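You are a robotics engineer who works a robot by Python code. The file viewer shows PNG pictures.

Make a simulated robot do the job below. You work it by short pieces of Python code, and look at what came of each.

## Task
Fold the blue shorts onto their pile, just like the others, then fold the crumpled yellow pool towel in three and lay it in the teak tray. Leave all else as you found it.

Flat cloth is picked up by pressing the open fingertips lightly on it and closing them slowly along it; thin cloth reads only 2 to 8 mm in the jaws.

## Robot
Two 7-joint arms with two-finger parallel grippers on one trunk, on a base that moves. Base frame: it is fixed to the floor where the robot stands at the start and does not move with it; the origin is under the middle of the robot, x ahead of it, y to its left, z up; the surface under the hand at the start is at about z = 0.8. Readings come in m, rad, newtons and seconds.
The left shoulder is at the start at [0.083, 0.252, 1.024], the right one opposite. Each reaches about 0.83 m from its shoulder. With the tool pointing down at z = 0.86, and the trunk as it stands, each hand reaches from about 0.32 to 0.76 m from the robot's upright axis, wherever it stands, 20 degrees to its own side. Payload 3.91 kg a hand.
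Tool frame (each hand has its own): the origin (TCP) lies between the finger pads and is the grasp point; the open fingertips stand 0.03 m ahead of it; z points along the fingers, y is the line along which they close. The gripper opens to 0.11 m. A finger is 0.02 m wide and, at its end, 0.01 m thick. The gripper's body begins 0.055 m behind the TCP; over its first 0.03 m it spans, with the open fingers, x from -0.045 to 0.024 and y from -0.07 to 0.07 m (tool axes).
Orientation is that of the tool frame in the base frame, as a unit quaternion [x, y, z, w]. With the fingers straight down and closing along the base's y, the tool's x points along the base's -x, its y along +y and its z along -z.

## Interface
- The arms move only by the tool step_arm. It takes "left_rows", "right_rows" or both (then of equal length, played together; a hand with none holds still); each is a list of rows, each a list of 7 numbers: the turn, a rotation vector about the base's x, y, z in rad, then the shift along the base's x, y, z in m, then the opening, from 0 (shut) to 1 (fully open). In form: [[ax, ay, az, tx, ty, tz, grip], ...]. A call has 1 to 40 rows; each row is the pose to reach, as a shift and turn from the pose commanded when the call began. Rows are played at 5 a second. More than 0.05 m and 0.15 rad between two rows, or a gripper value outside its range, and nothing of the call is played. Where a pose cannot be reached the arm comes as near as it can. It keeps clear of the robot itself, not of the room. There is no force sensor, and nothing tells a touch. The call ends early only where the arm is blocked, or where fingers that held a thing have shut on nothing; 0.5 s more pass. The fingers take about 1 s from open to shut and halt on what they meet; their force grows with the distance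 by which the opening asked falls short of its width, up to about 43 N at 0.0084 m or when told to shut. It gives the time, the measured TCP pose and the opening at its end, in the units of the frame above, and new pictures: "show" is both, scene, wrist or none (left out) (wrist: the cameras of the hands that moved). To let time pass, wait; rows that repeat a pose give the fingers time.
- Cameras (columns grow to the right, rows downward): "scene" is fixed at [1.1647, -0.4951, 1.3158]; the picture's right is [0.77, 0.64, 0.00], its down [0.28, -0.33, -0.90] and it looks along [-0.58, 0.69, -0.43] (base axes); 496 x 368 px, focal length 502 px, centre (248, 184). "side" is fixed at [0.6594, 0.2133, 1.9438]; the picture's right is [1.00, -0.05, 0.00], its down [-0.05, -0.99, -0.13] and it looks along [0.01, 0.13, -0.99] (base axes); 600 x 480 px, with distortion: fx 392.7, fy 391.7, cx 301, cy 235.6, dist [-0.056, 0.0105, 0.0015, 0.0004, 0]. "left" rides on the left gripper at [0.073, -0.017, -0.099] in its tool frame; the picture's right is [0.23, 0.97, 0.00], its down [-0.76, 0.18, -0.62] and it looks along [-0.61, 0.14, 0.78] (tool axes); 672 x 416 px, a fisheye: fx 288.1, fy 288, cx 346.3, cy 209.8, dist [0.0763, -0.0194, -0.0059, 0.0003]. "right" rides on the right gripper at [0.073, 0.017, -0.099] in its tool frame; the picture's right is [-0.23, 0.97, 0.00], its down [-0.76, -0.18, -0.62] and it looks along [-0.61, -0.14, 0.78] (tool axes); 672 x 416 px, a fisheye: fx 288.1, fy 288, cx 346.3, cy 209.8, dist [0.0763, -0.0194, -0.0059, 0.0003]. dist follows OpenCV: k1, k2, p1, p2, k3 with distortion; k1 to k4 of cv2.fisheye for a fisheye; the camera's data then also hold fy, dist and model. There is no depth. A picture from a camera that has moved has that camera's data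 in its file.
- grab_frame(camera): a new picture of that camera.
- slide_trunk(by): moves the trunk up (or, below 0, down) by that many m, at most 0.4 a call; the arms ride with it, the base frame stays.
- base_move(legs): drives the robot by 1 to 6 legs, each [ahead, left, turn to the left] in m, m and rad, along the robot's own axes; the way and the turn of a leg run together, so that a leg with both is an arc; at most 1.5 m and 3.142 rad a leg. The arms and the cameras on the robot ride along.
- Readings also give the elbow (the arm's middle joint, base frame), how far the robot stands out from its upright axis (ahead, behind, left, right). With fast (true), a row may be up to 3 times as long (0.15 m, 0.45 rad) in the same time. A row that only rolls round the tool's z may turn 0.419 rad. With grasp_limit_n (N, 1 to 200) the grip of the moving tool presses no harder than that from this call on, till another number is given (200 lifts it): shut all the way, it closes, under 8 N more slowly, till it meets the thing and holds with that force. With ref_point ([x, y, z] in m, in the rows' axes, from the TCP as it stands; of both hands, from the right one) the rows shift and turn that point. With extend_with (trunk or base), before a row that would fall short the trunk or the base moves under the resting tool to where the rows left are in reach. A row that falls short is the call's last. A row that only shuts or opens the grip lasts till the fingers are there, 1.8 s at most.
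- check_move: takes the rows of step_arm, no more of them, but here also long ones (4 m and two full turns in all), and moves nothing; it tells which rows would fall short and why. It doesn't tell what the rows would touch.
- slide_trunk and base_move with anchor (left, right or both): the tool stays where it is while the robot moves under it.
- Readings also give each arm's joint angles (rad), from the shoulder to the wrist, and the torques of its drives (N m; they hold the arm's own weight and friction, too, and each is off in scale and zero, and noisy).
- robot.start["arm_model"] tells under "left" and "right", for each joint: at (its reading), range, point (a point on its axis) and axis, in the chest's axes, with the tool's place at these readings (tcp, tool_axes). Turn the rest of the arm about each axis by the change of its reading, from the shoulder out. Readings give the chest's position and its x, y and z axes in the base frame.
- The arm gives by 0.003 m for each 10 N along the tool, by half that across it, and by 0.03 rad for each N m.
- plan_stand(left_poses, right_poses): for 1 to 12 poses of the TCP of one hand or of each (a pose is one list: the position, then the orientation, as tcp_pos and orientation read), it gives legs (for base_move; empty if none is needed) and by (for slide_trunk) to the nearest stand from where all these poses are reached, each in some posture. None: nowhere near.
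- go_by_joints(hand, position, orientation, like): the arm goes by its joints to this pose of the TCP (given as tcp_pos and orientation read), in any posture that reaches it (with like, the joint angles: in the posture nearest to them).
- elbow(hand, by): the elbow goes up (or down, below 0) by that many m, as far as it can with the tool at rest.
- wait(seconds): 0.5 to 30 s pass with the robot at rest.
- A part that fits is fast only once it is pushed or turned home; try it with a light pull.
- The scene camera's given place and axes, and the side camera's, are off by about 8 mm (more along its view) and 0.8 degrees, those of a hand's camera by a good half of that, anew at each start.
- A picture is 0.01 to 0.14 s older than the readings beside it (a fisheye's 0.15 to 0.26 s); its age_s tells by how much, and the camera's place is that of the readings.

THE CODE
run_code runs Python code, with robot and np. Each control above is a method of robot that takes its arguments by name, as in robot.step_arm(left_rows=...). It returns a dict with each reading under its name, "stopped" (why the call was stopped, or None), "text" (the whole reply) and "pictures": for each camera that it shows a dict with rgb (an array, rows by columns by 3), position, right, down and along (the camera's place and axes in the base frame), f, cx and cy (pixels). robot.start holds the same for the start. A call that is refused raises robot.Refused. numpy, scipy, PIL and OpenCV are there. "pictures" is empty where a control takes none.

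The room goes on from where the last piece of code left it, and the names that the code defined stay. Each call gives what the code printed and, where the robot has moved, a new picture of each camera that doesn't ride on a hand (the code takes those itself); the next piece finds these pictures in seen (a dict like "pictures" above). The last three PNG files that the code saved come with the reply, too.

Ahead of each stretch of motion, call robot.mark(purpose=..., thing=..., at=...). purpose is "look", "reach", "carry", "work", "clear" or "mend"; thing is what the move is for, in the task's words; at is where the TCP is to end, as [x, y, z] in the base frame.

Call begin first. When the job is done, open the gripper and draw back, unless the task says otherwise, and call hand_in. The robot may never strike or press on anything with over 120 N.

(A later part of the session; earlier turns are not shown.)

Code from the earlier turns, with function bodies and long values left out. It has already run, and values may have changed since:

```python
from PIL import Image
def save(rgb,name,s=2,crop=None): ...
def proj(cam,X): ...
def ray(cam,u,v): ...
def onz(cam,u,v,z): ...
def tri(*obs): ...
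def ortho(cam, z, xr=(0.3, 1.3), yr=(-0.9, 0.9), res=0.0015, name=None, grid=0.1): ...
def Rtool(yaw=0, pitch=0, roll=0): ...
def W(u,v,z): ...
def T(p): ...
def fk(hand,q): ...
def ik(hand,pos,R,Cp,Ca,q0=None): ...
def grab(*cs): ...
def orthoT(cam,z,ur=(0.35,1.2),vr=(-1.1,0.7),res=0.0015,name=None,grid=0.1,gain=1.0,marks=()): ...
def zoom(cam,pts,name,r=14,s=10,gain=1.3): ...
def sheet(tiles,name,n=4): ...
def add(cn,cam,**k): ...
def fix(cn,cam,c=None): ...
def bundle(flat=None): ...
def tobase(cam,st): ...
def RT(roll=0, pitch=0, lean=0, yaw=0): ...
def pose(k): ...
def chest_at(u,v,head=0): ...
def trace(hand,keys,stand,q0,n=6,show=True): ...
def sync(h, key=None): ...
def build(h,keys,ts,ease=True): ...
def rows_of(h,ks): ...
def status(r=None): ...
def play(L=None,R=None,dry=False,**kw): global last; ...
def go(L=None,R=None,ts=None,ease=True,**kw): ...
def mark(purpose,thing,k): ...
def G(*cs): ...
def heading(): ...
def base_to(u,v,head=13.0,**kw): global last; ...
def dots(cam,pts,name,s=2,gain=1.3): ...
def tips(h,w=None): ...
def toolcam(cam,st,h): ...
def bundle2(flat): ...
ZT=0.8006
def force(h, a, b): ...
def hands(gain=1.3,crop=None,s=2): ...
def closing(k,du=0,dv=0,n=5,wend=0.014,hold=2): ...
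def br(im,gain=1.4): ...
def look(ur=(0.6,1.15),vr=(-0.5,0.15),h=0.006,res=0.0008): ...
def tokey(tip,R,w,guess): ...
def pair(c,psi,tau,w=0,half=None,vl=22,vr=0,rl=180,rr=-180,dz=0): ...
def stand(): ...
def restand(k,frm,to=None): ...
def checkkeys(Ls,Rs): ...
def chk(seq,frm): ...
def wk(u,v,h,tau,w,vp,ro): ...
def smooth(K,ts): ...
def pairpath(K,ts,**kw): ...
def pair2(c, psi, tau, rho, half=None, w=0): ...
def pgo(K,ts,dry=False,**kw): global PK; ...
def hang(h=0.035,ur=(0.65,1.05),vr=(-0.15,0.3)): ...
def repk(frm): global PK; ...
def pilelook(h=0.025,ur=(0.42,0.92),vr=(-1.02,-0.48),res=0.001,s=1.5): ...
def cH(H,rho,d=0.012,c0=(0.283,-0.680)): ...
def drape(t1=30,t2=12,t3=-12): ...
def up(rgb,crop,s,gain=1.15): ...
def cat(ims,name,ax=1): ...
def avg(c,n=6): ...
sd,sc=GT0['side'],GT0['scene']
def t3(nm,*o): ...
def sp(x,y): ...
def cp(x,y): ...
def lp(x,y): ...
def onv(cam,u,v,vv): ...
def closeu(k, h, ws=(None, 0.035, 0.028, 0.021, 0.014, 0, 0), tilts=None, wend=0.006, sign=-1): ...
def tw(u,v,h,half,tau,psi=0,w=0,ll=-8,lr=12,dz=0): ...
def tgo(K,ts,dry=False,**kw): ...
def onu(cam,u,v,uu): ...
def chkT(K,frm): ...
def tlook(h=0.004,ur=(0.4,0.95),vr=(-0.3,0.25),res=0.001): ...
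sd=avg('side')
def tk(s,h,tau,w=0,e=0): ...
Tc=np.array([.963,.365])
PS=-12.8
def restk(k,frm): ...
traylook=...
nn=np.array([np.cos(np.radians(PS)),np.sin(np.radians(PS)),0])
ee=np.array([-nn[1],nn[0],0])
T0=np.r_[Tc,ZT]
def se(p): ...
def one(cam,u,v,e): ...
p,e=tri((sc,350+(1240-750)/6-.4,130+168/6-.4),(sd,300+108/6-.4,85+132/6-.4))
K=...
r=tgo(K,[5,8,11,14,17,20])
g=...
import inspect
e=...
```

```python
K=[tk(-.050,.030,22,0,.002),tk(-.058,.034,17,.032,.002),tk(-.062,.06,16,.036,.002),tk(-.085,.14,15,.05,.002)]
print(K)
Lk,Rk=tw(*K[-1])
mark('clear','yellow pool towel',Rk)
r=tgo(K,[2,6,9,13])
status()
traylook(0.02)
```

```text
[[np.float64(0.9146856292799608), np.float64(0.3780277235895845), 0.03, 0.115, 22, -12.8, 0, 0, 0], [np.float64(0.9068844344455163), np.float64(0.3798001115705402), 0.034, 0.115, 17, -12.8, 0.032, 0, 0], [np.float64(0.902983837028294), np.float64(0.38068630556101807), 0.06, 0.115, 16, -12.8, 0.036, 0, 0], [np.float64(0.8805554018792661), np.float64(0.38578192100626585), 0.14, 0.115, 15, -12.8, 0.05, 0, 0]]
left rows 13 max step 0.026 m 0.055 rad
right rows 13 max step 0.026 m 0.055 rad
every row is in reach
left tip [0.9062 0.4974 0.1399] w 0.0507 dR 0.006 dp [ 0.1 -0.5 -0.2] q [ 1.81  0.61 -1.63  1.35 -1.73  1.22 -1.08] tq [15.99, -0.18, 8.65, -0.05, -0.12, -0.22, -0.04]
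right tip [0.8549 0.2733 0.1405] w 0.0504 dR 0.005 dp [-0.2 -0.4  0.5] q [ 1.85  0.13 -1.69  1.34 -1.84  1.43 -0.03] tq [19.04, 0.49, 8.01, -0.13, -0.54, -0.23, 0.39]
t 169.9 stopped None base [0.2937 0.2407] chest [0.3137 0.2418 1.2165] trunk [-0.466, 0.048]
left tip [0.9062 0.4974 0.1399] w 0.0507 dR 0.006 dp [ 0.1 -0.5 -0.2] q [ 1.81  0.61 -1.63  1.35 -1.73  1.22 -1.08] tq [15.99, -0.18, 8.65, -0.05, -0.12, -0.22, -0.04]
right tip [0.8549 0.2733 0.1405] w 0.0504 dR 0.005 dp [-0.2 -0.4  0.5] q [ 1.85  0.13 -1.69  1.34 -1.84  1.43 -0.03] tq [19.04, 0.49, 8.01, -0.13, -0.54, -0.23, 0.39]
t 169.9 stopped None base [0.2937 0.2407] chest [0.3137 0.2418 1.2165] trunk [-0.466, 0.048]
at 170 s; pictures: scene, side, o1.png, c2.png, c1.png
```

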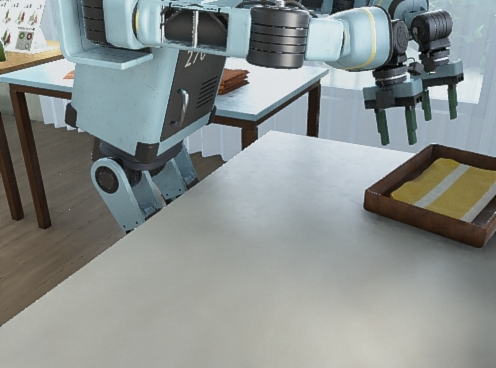

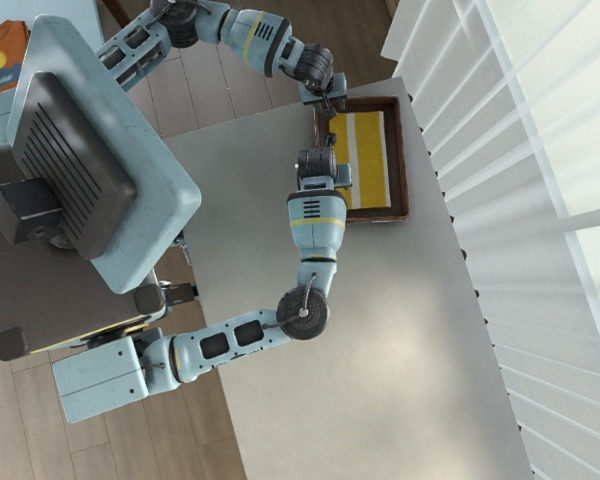

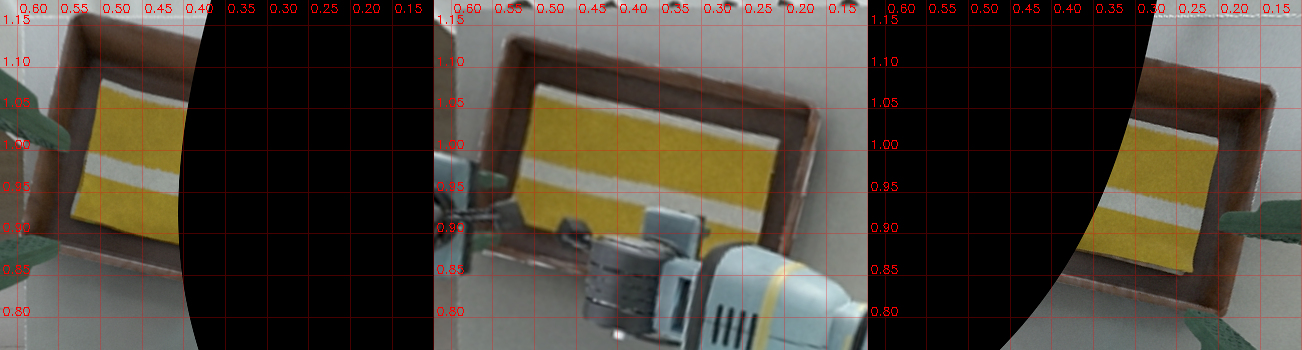

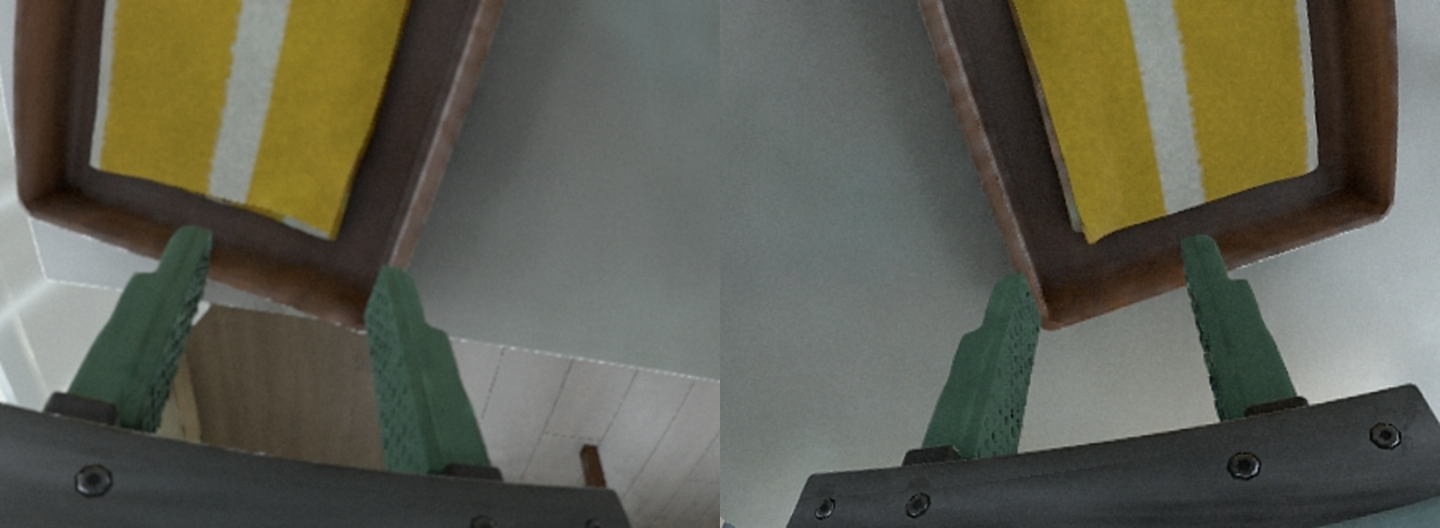

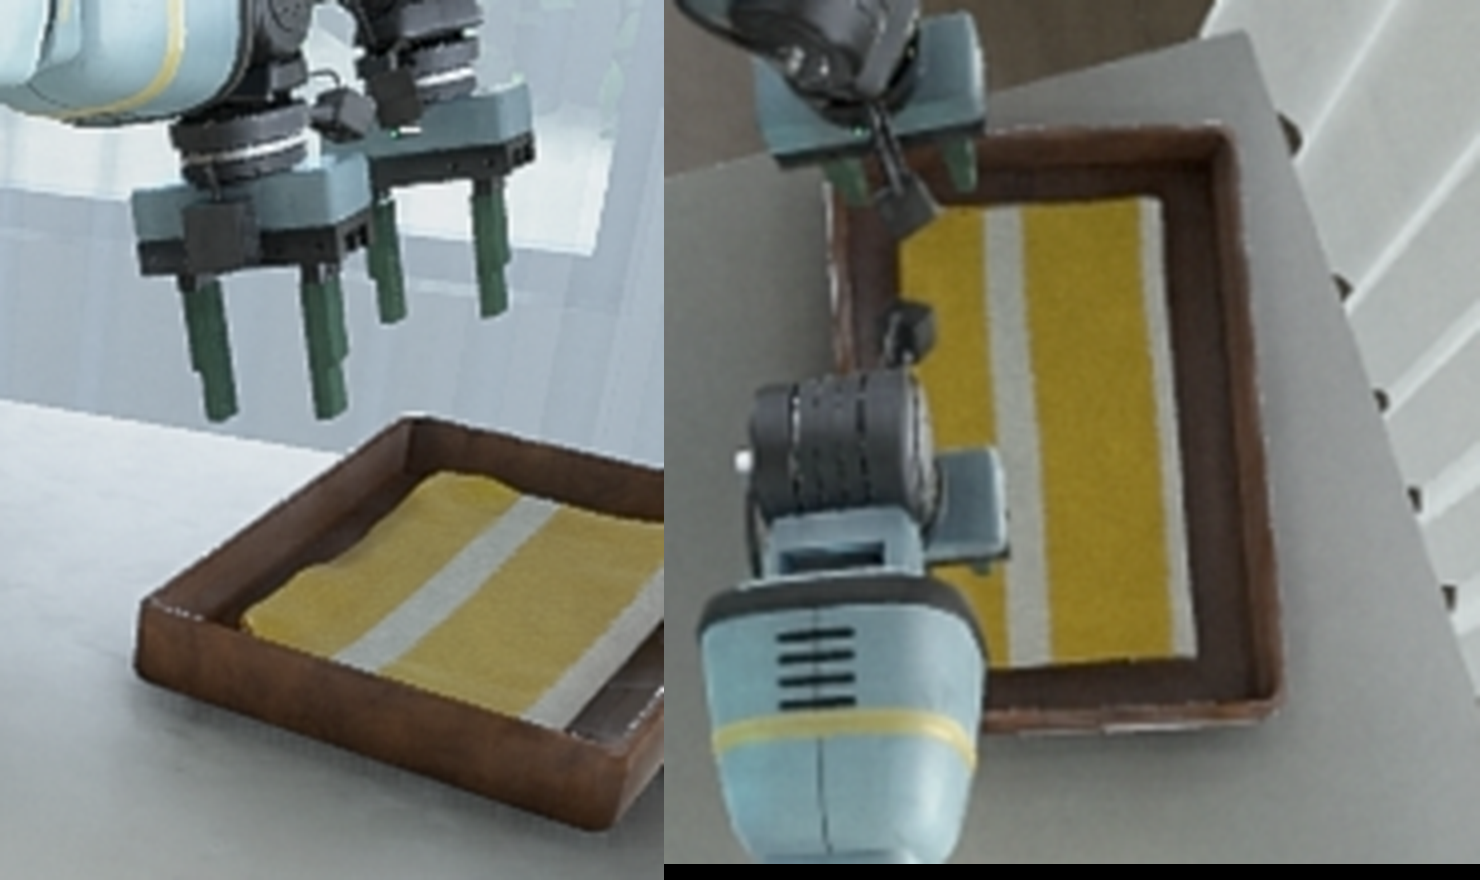

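```python
K=[[0.82,0.375,0.18,0.13,14,-9,0.08,0,0],[0.73,0.35,0.20,0.16,12,-4,0.11,0,0]]
Lk,Rk=tw(*K[-1])
print(Lk,Rk)
mark('clear','yellow pool towel',Rk)
r=tgo(K,[3,8])
status()
traylook(0.02)
```

```text
[np.float64(0.74116103579906), np.float64(0.5096102480415718), 0.2, 90, 12, 0, -4, 0.11] [np.float64(0.71883896420094), np.float64(0.1903897519584281), 0.2, -90, 12, 0, -4, 0.11]
left rows 8 max step 0.030 m 0.026 rad
right rows 8 max step 0.029 m 0.026 rad
every row is in reach
left tip [0.7408 0.5093 0.2007] w 0.1098 dR 0.003 dp [-0.5 -0.4  0.7] q [ 1.94  0.95 -1.62  2.06 -1.72  1.44 -0.58] tq [11.49, 0.11, 9.11, -0.2, -0.12, -0.1, -0.08]
right tip [0.7189 0.1901 0.2003] w 0.1095 dR 0.006 dp [-0.1 -0.2  0.3] q [ 1.96  0.48 -1.64  2.06 -1.74  1.54  0.16] tq [15.37, -0.48, 8.29, -0.73, -0.34, -0.08, 0.35]
t 171.9 stopped None base [0.2937 0.2407] chest [0.3135 0.2419 1.2168] trunk [-0.466, 0.048]
left tip [0.7408 0.5093 0.2007] w 0.1098 dR 0.003 dp [-0.5 -0.4  0.7] q [ 1.94  0.95 -1.62  2.06 -1.72  1.44 -0.58] tq [11.49, 0.11, 9.11, -0.2, -0.12, -0.1, -0.08]
right tip [0.7189 0.1901 0.2003] w 0.1095 dR 0.006 dp [-0.1 -0.2  0.3] q [ 1.96  0.48 -1.64  2.06 -1.74  1.54  0.16] tq [15.37, -0.48, 8.29, -0.73, -0.34, -0.08, 0.35]
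t 171.9 stopped None base [0.2937 0.2407] chest [0.3135 0.2419 1.2168] trunk [-0.466, 0.048]
at 172 s; pictures: scene, side, o1.png, c2.png, c1.png
```

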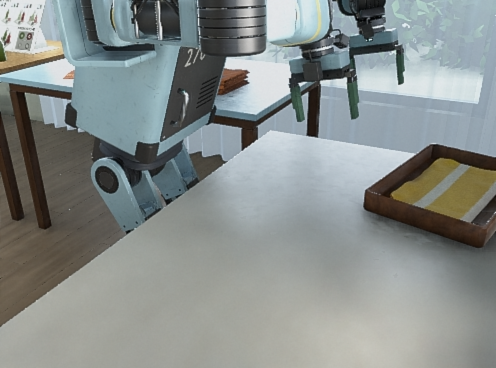

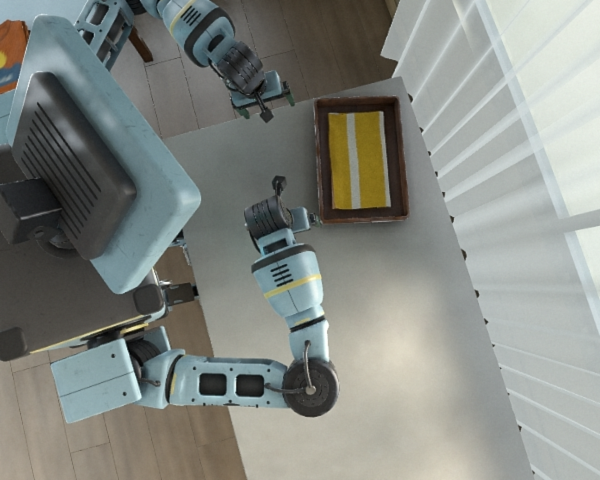

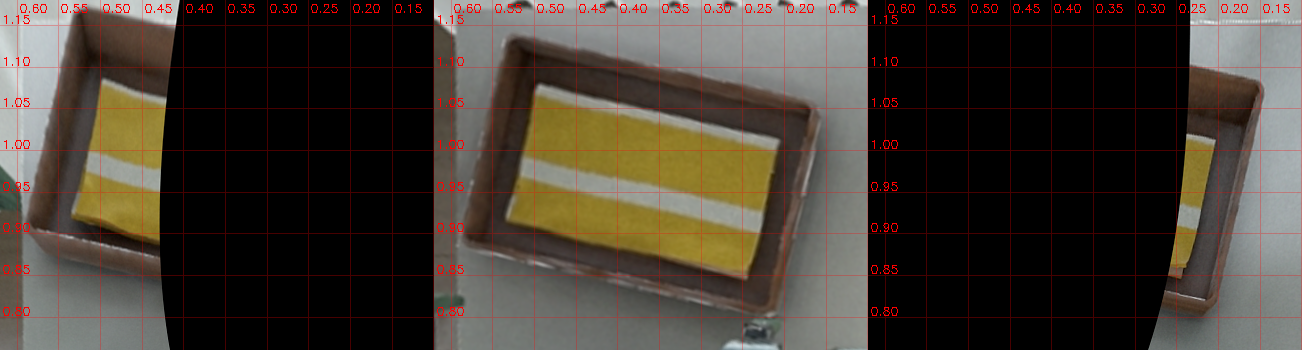

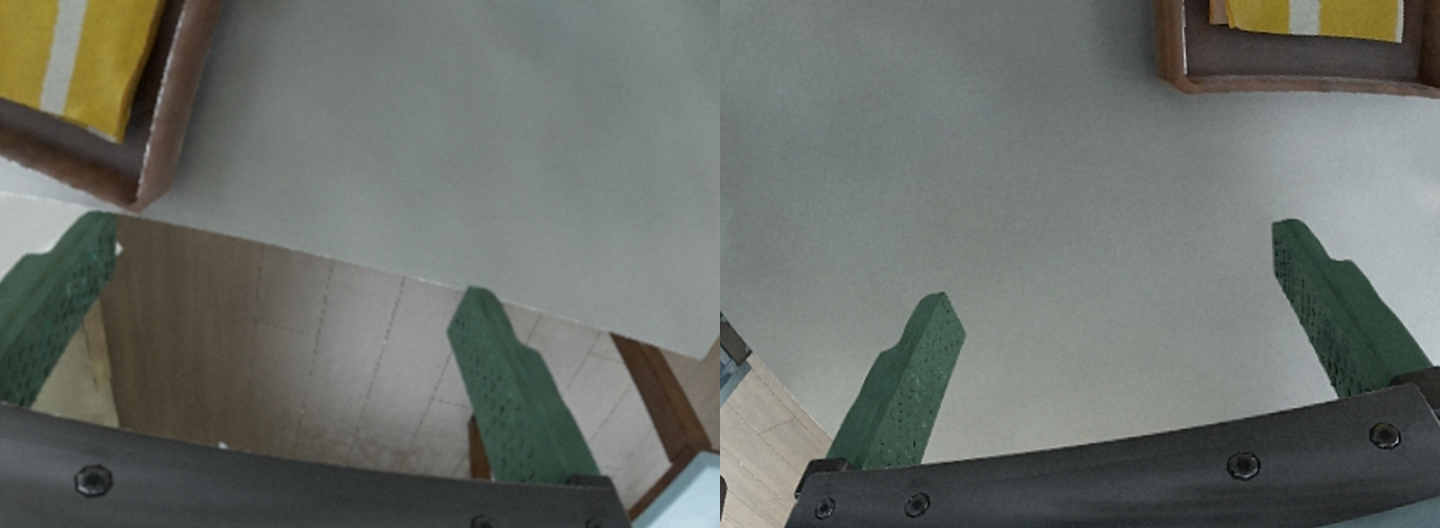

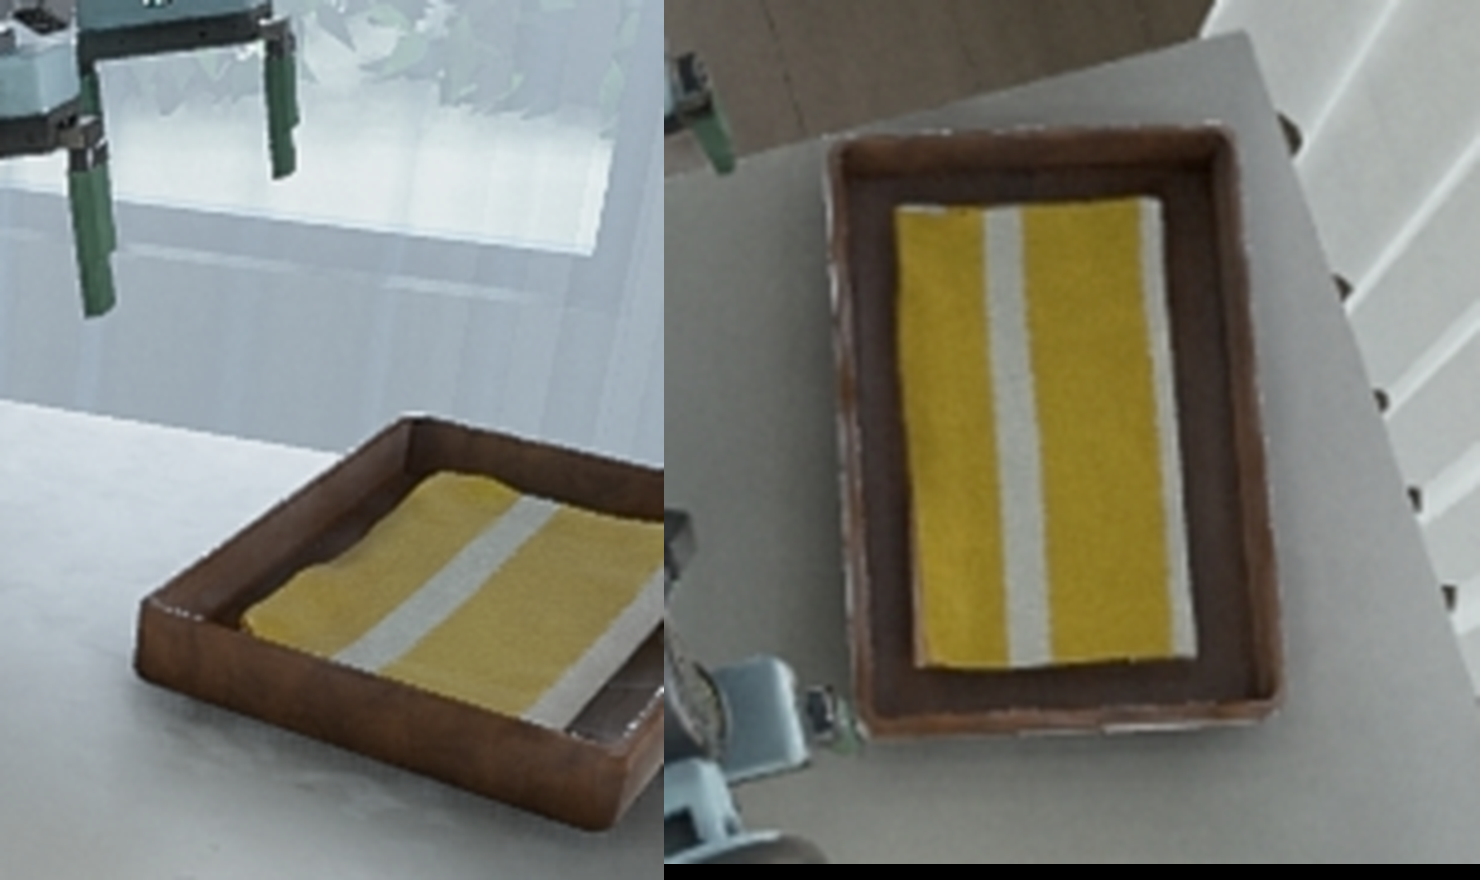

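```python
from PIL import Image
import cv2
P={c:robot.grab_frame(camera=c)['pictures'][c] for c in ['scene','side','left','right']}
s0=robot.start['pictures']
print(list(s0.keys()))
a=np.hstack([s0['side']['rgb'],P['side']['rgb']])
b=np.hstack([s0['scene']['rgb'],P['scene']['rgb']])
b=cv2.resize(b,(a.shape[1],int(b.shape[0]*a.shape[1]/b.shape[1])))
Image.fromarray(np.vstack([a,b])).save('cmp.png')
Image.fromarray(np.hstack([P['left']['rgb'],P['right']['rgb']])).save('hh.png')
r_=P['right']['rgb'][0:180,380:640]
Image.fromarray(cv2.resize(r_,None,fx=5,fy=5,interpolation=cv2.INTER_CUBIC)).save('z.png')
```

```text
['scene', 'right', 'left', 'side']
at 172 s; pictures: cmp.png, hh.png, z.png
```

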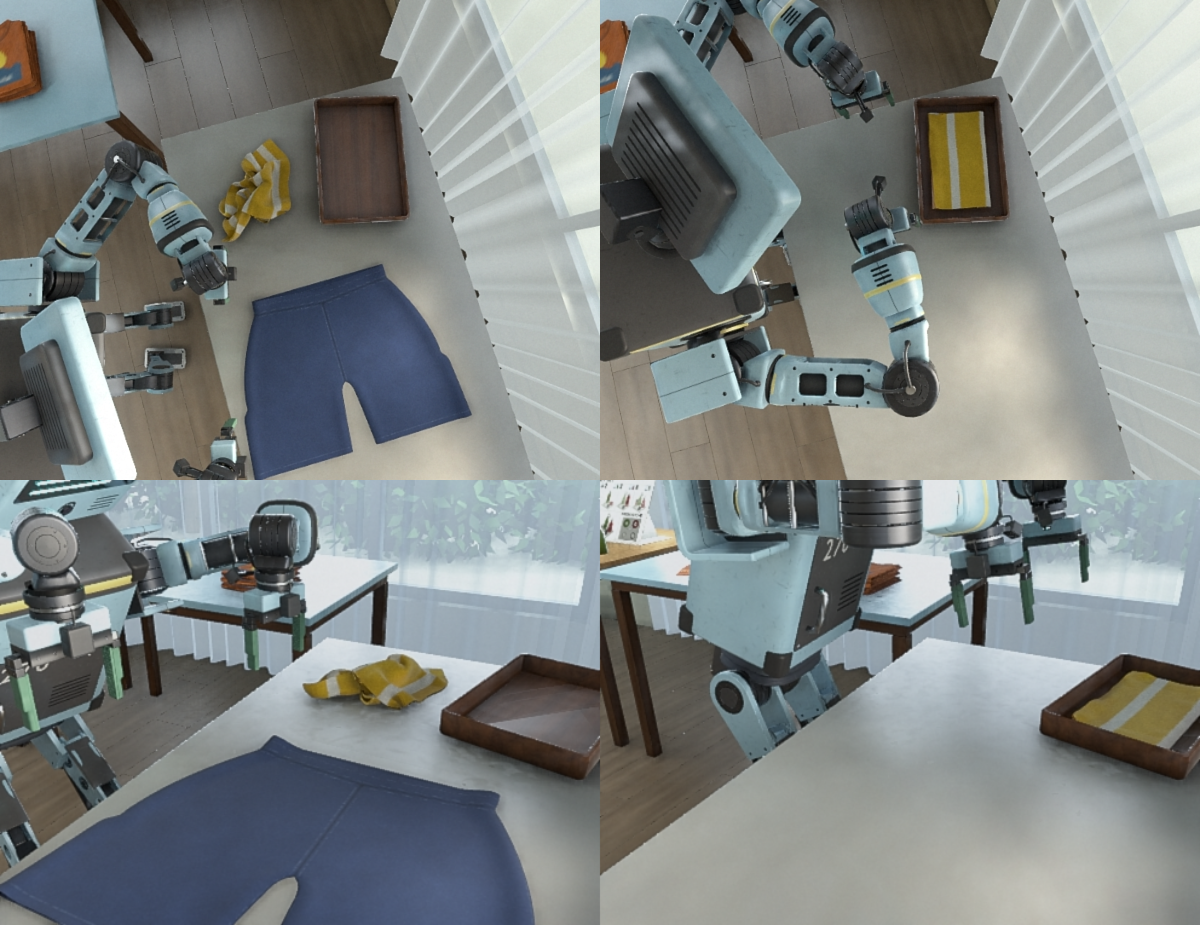

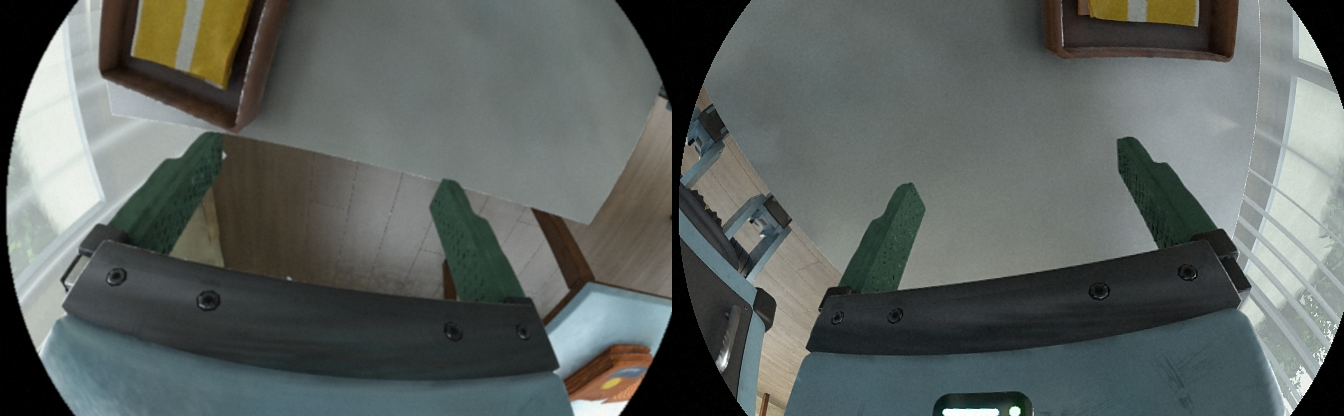

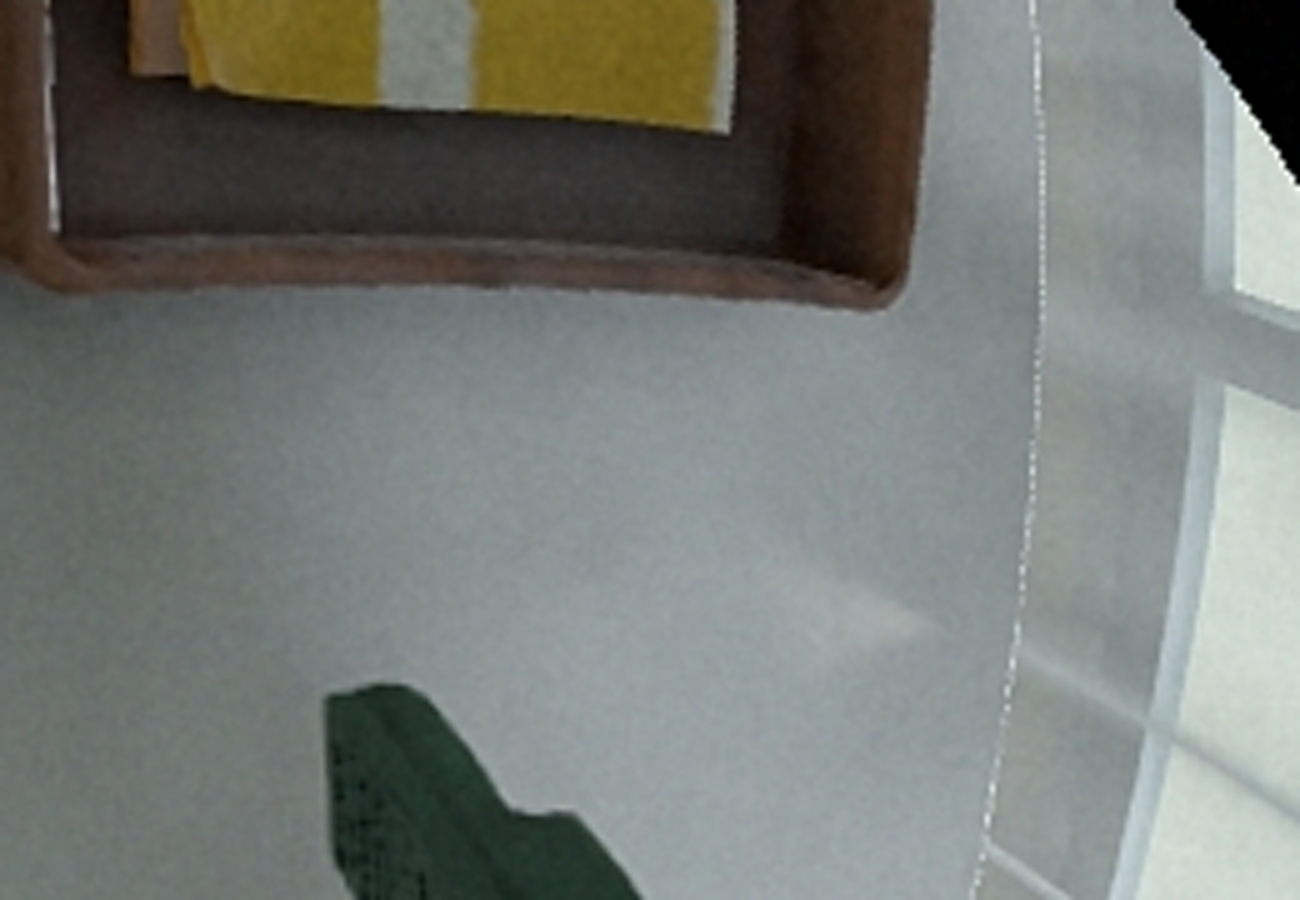

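Request:
hand_in()

```text
Handed in.
```

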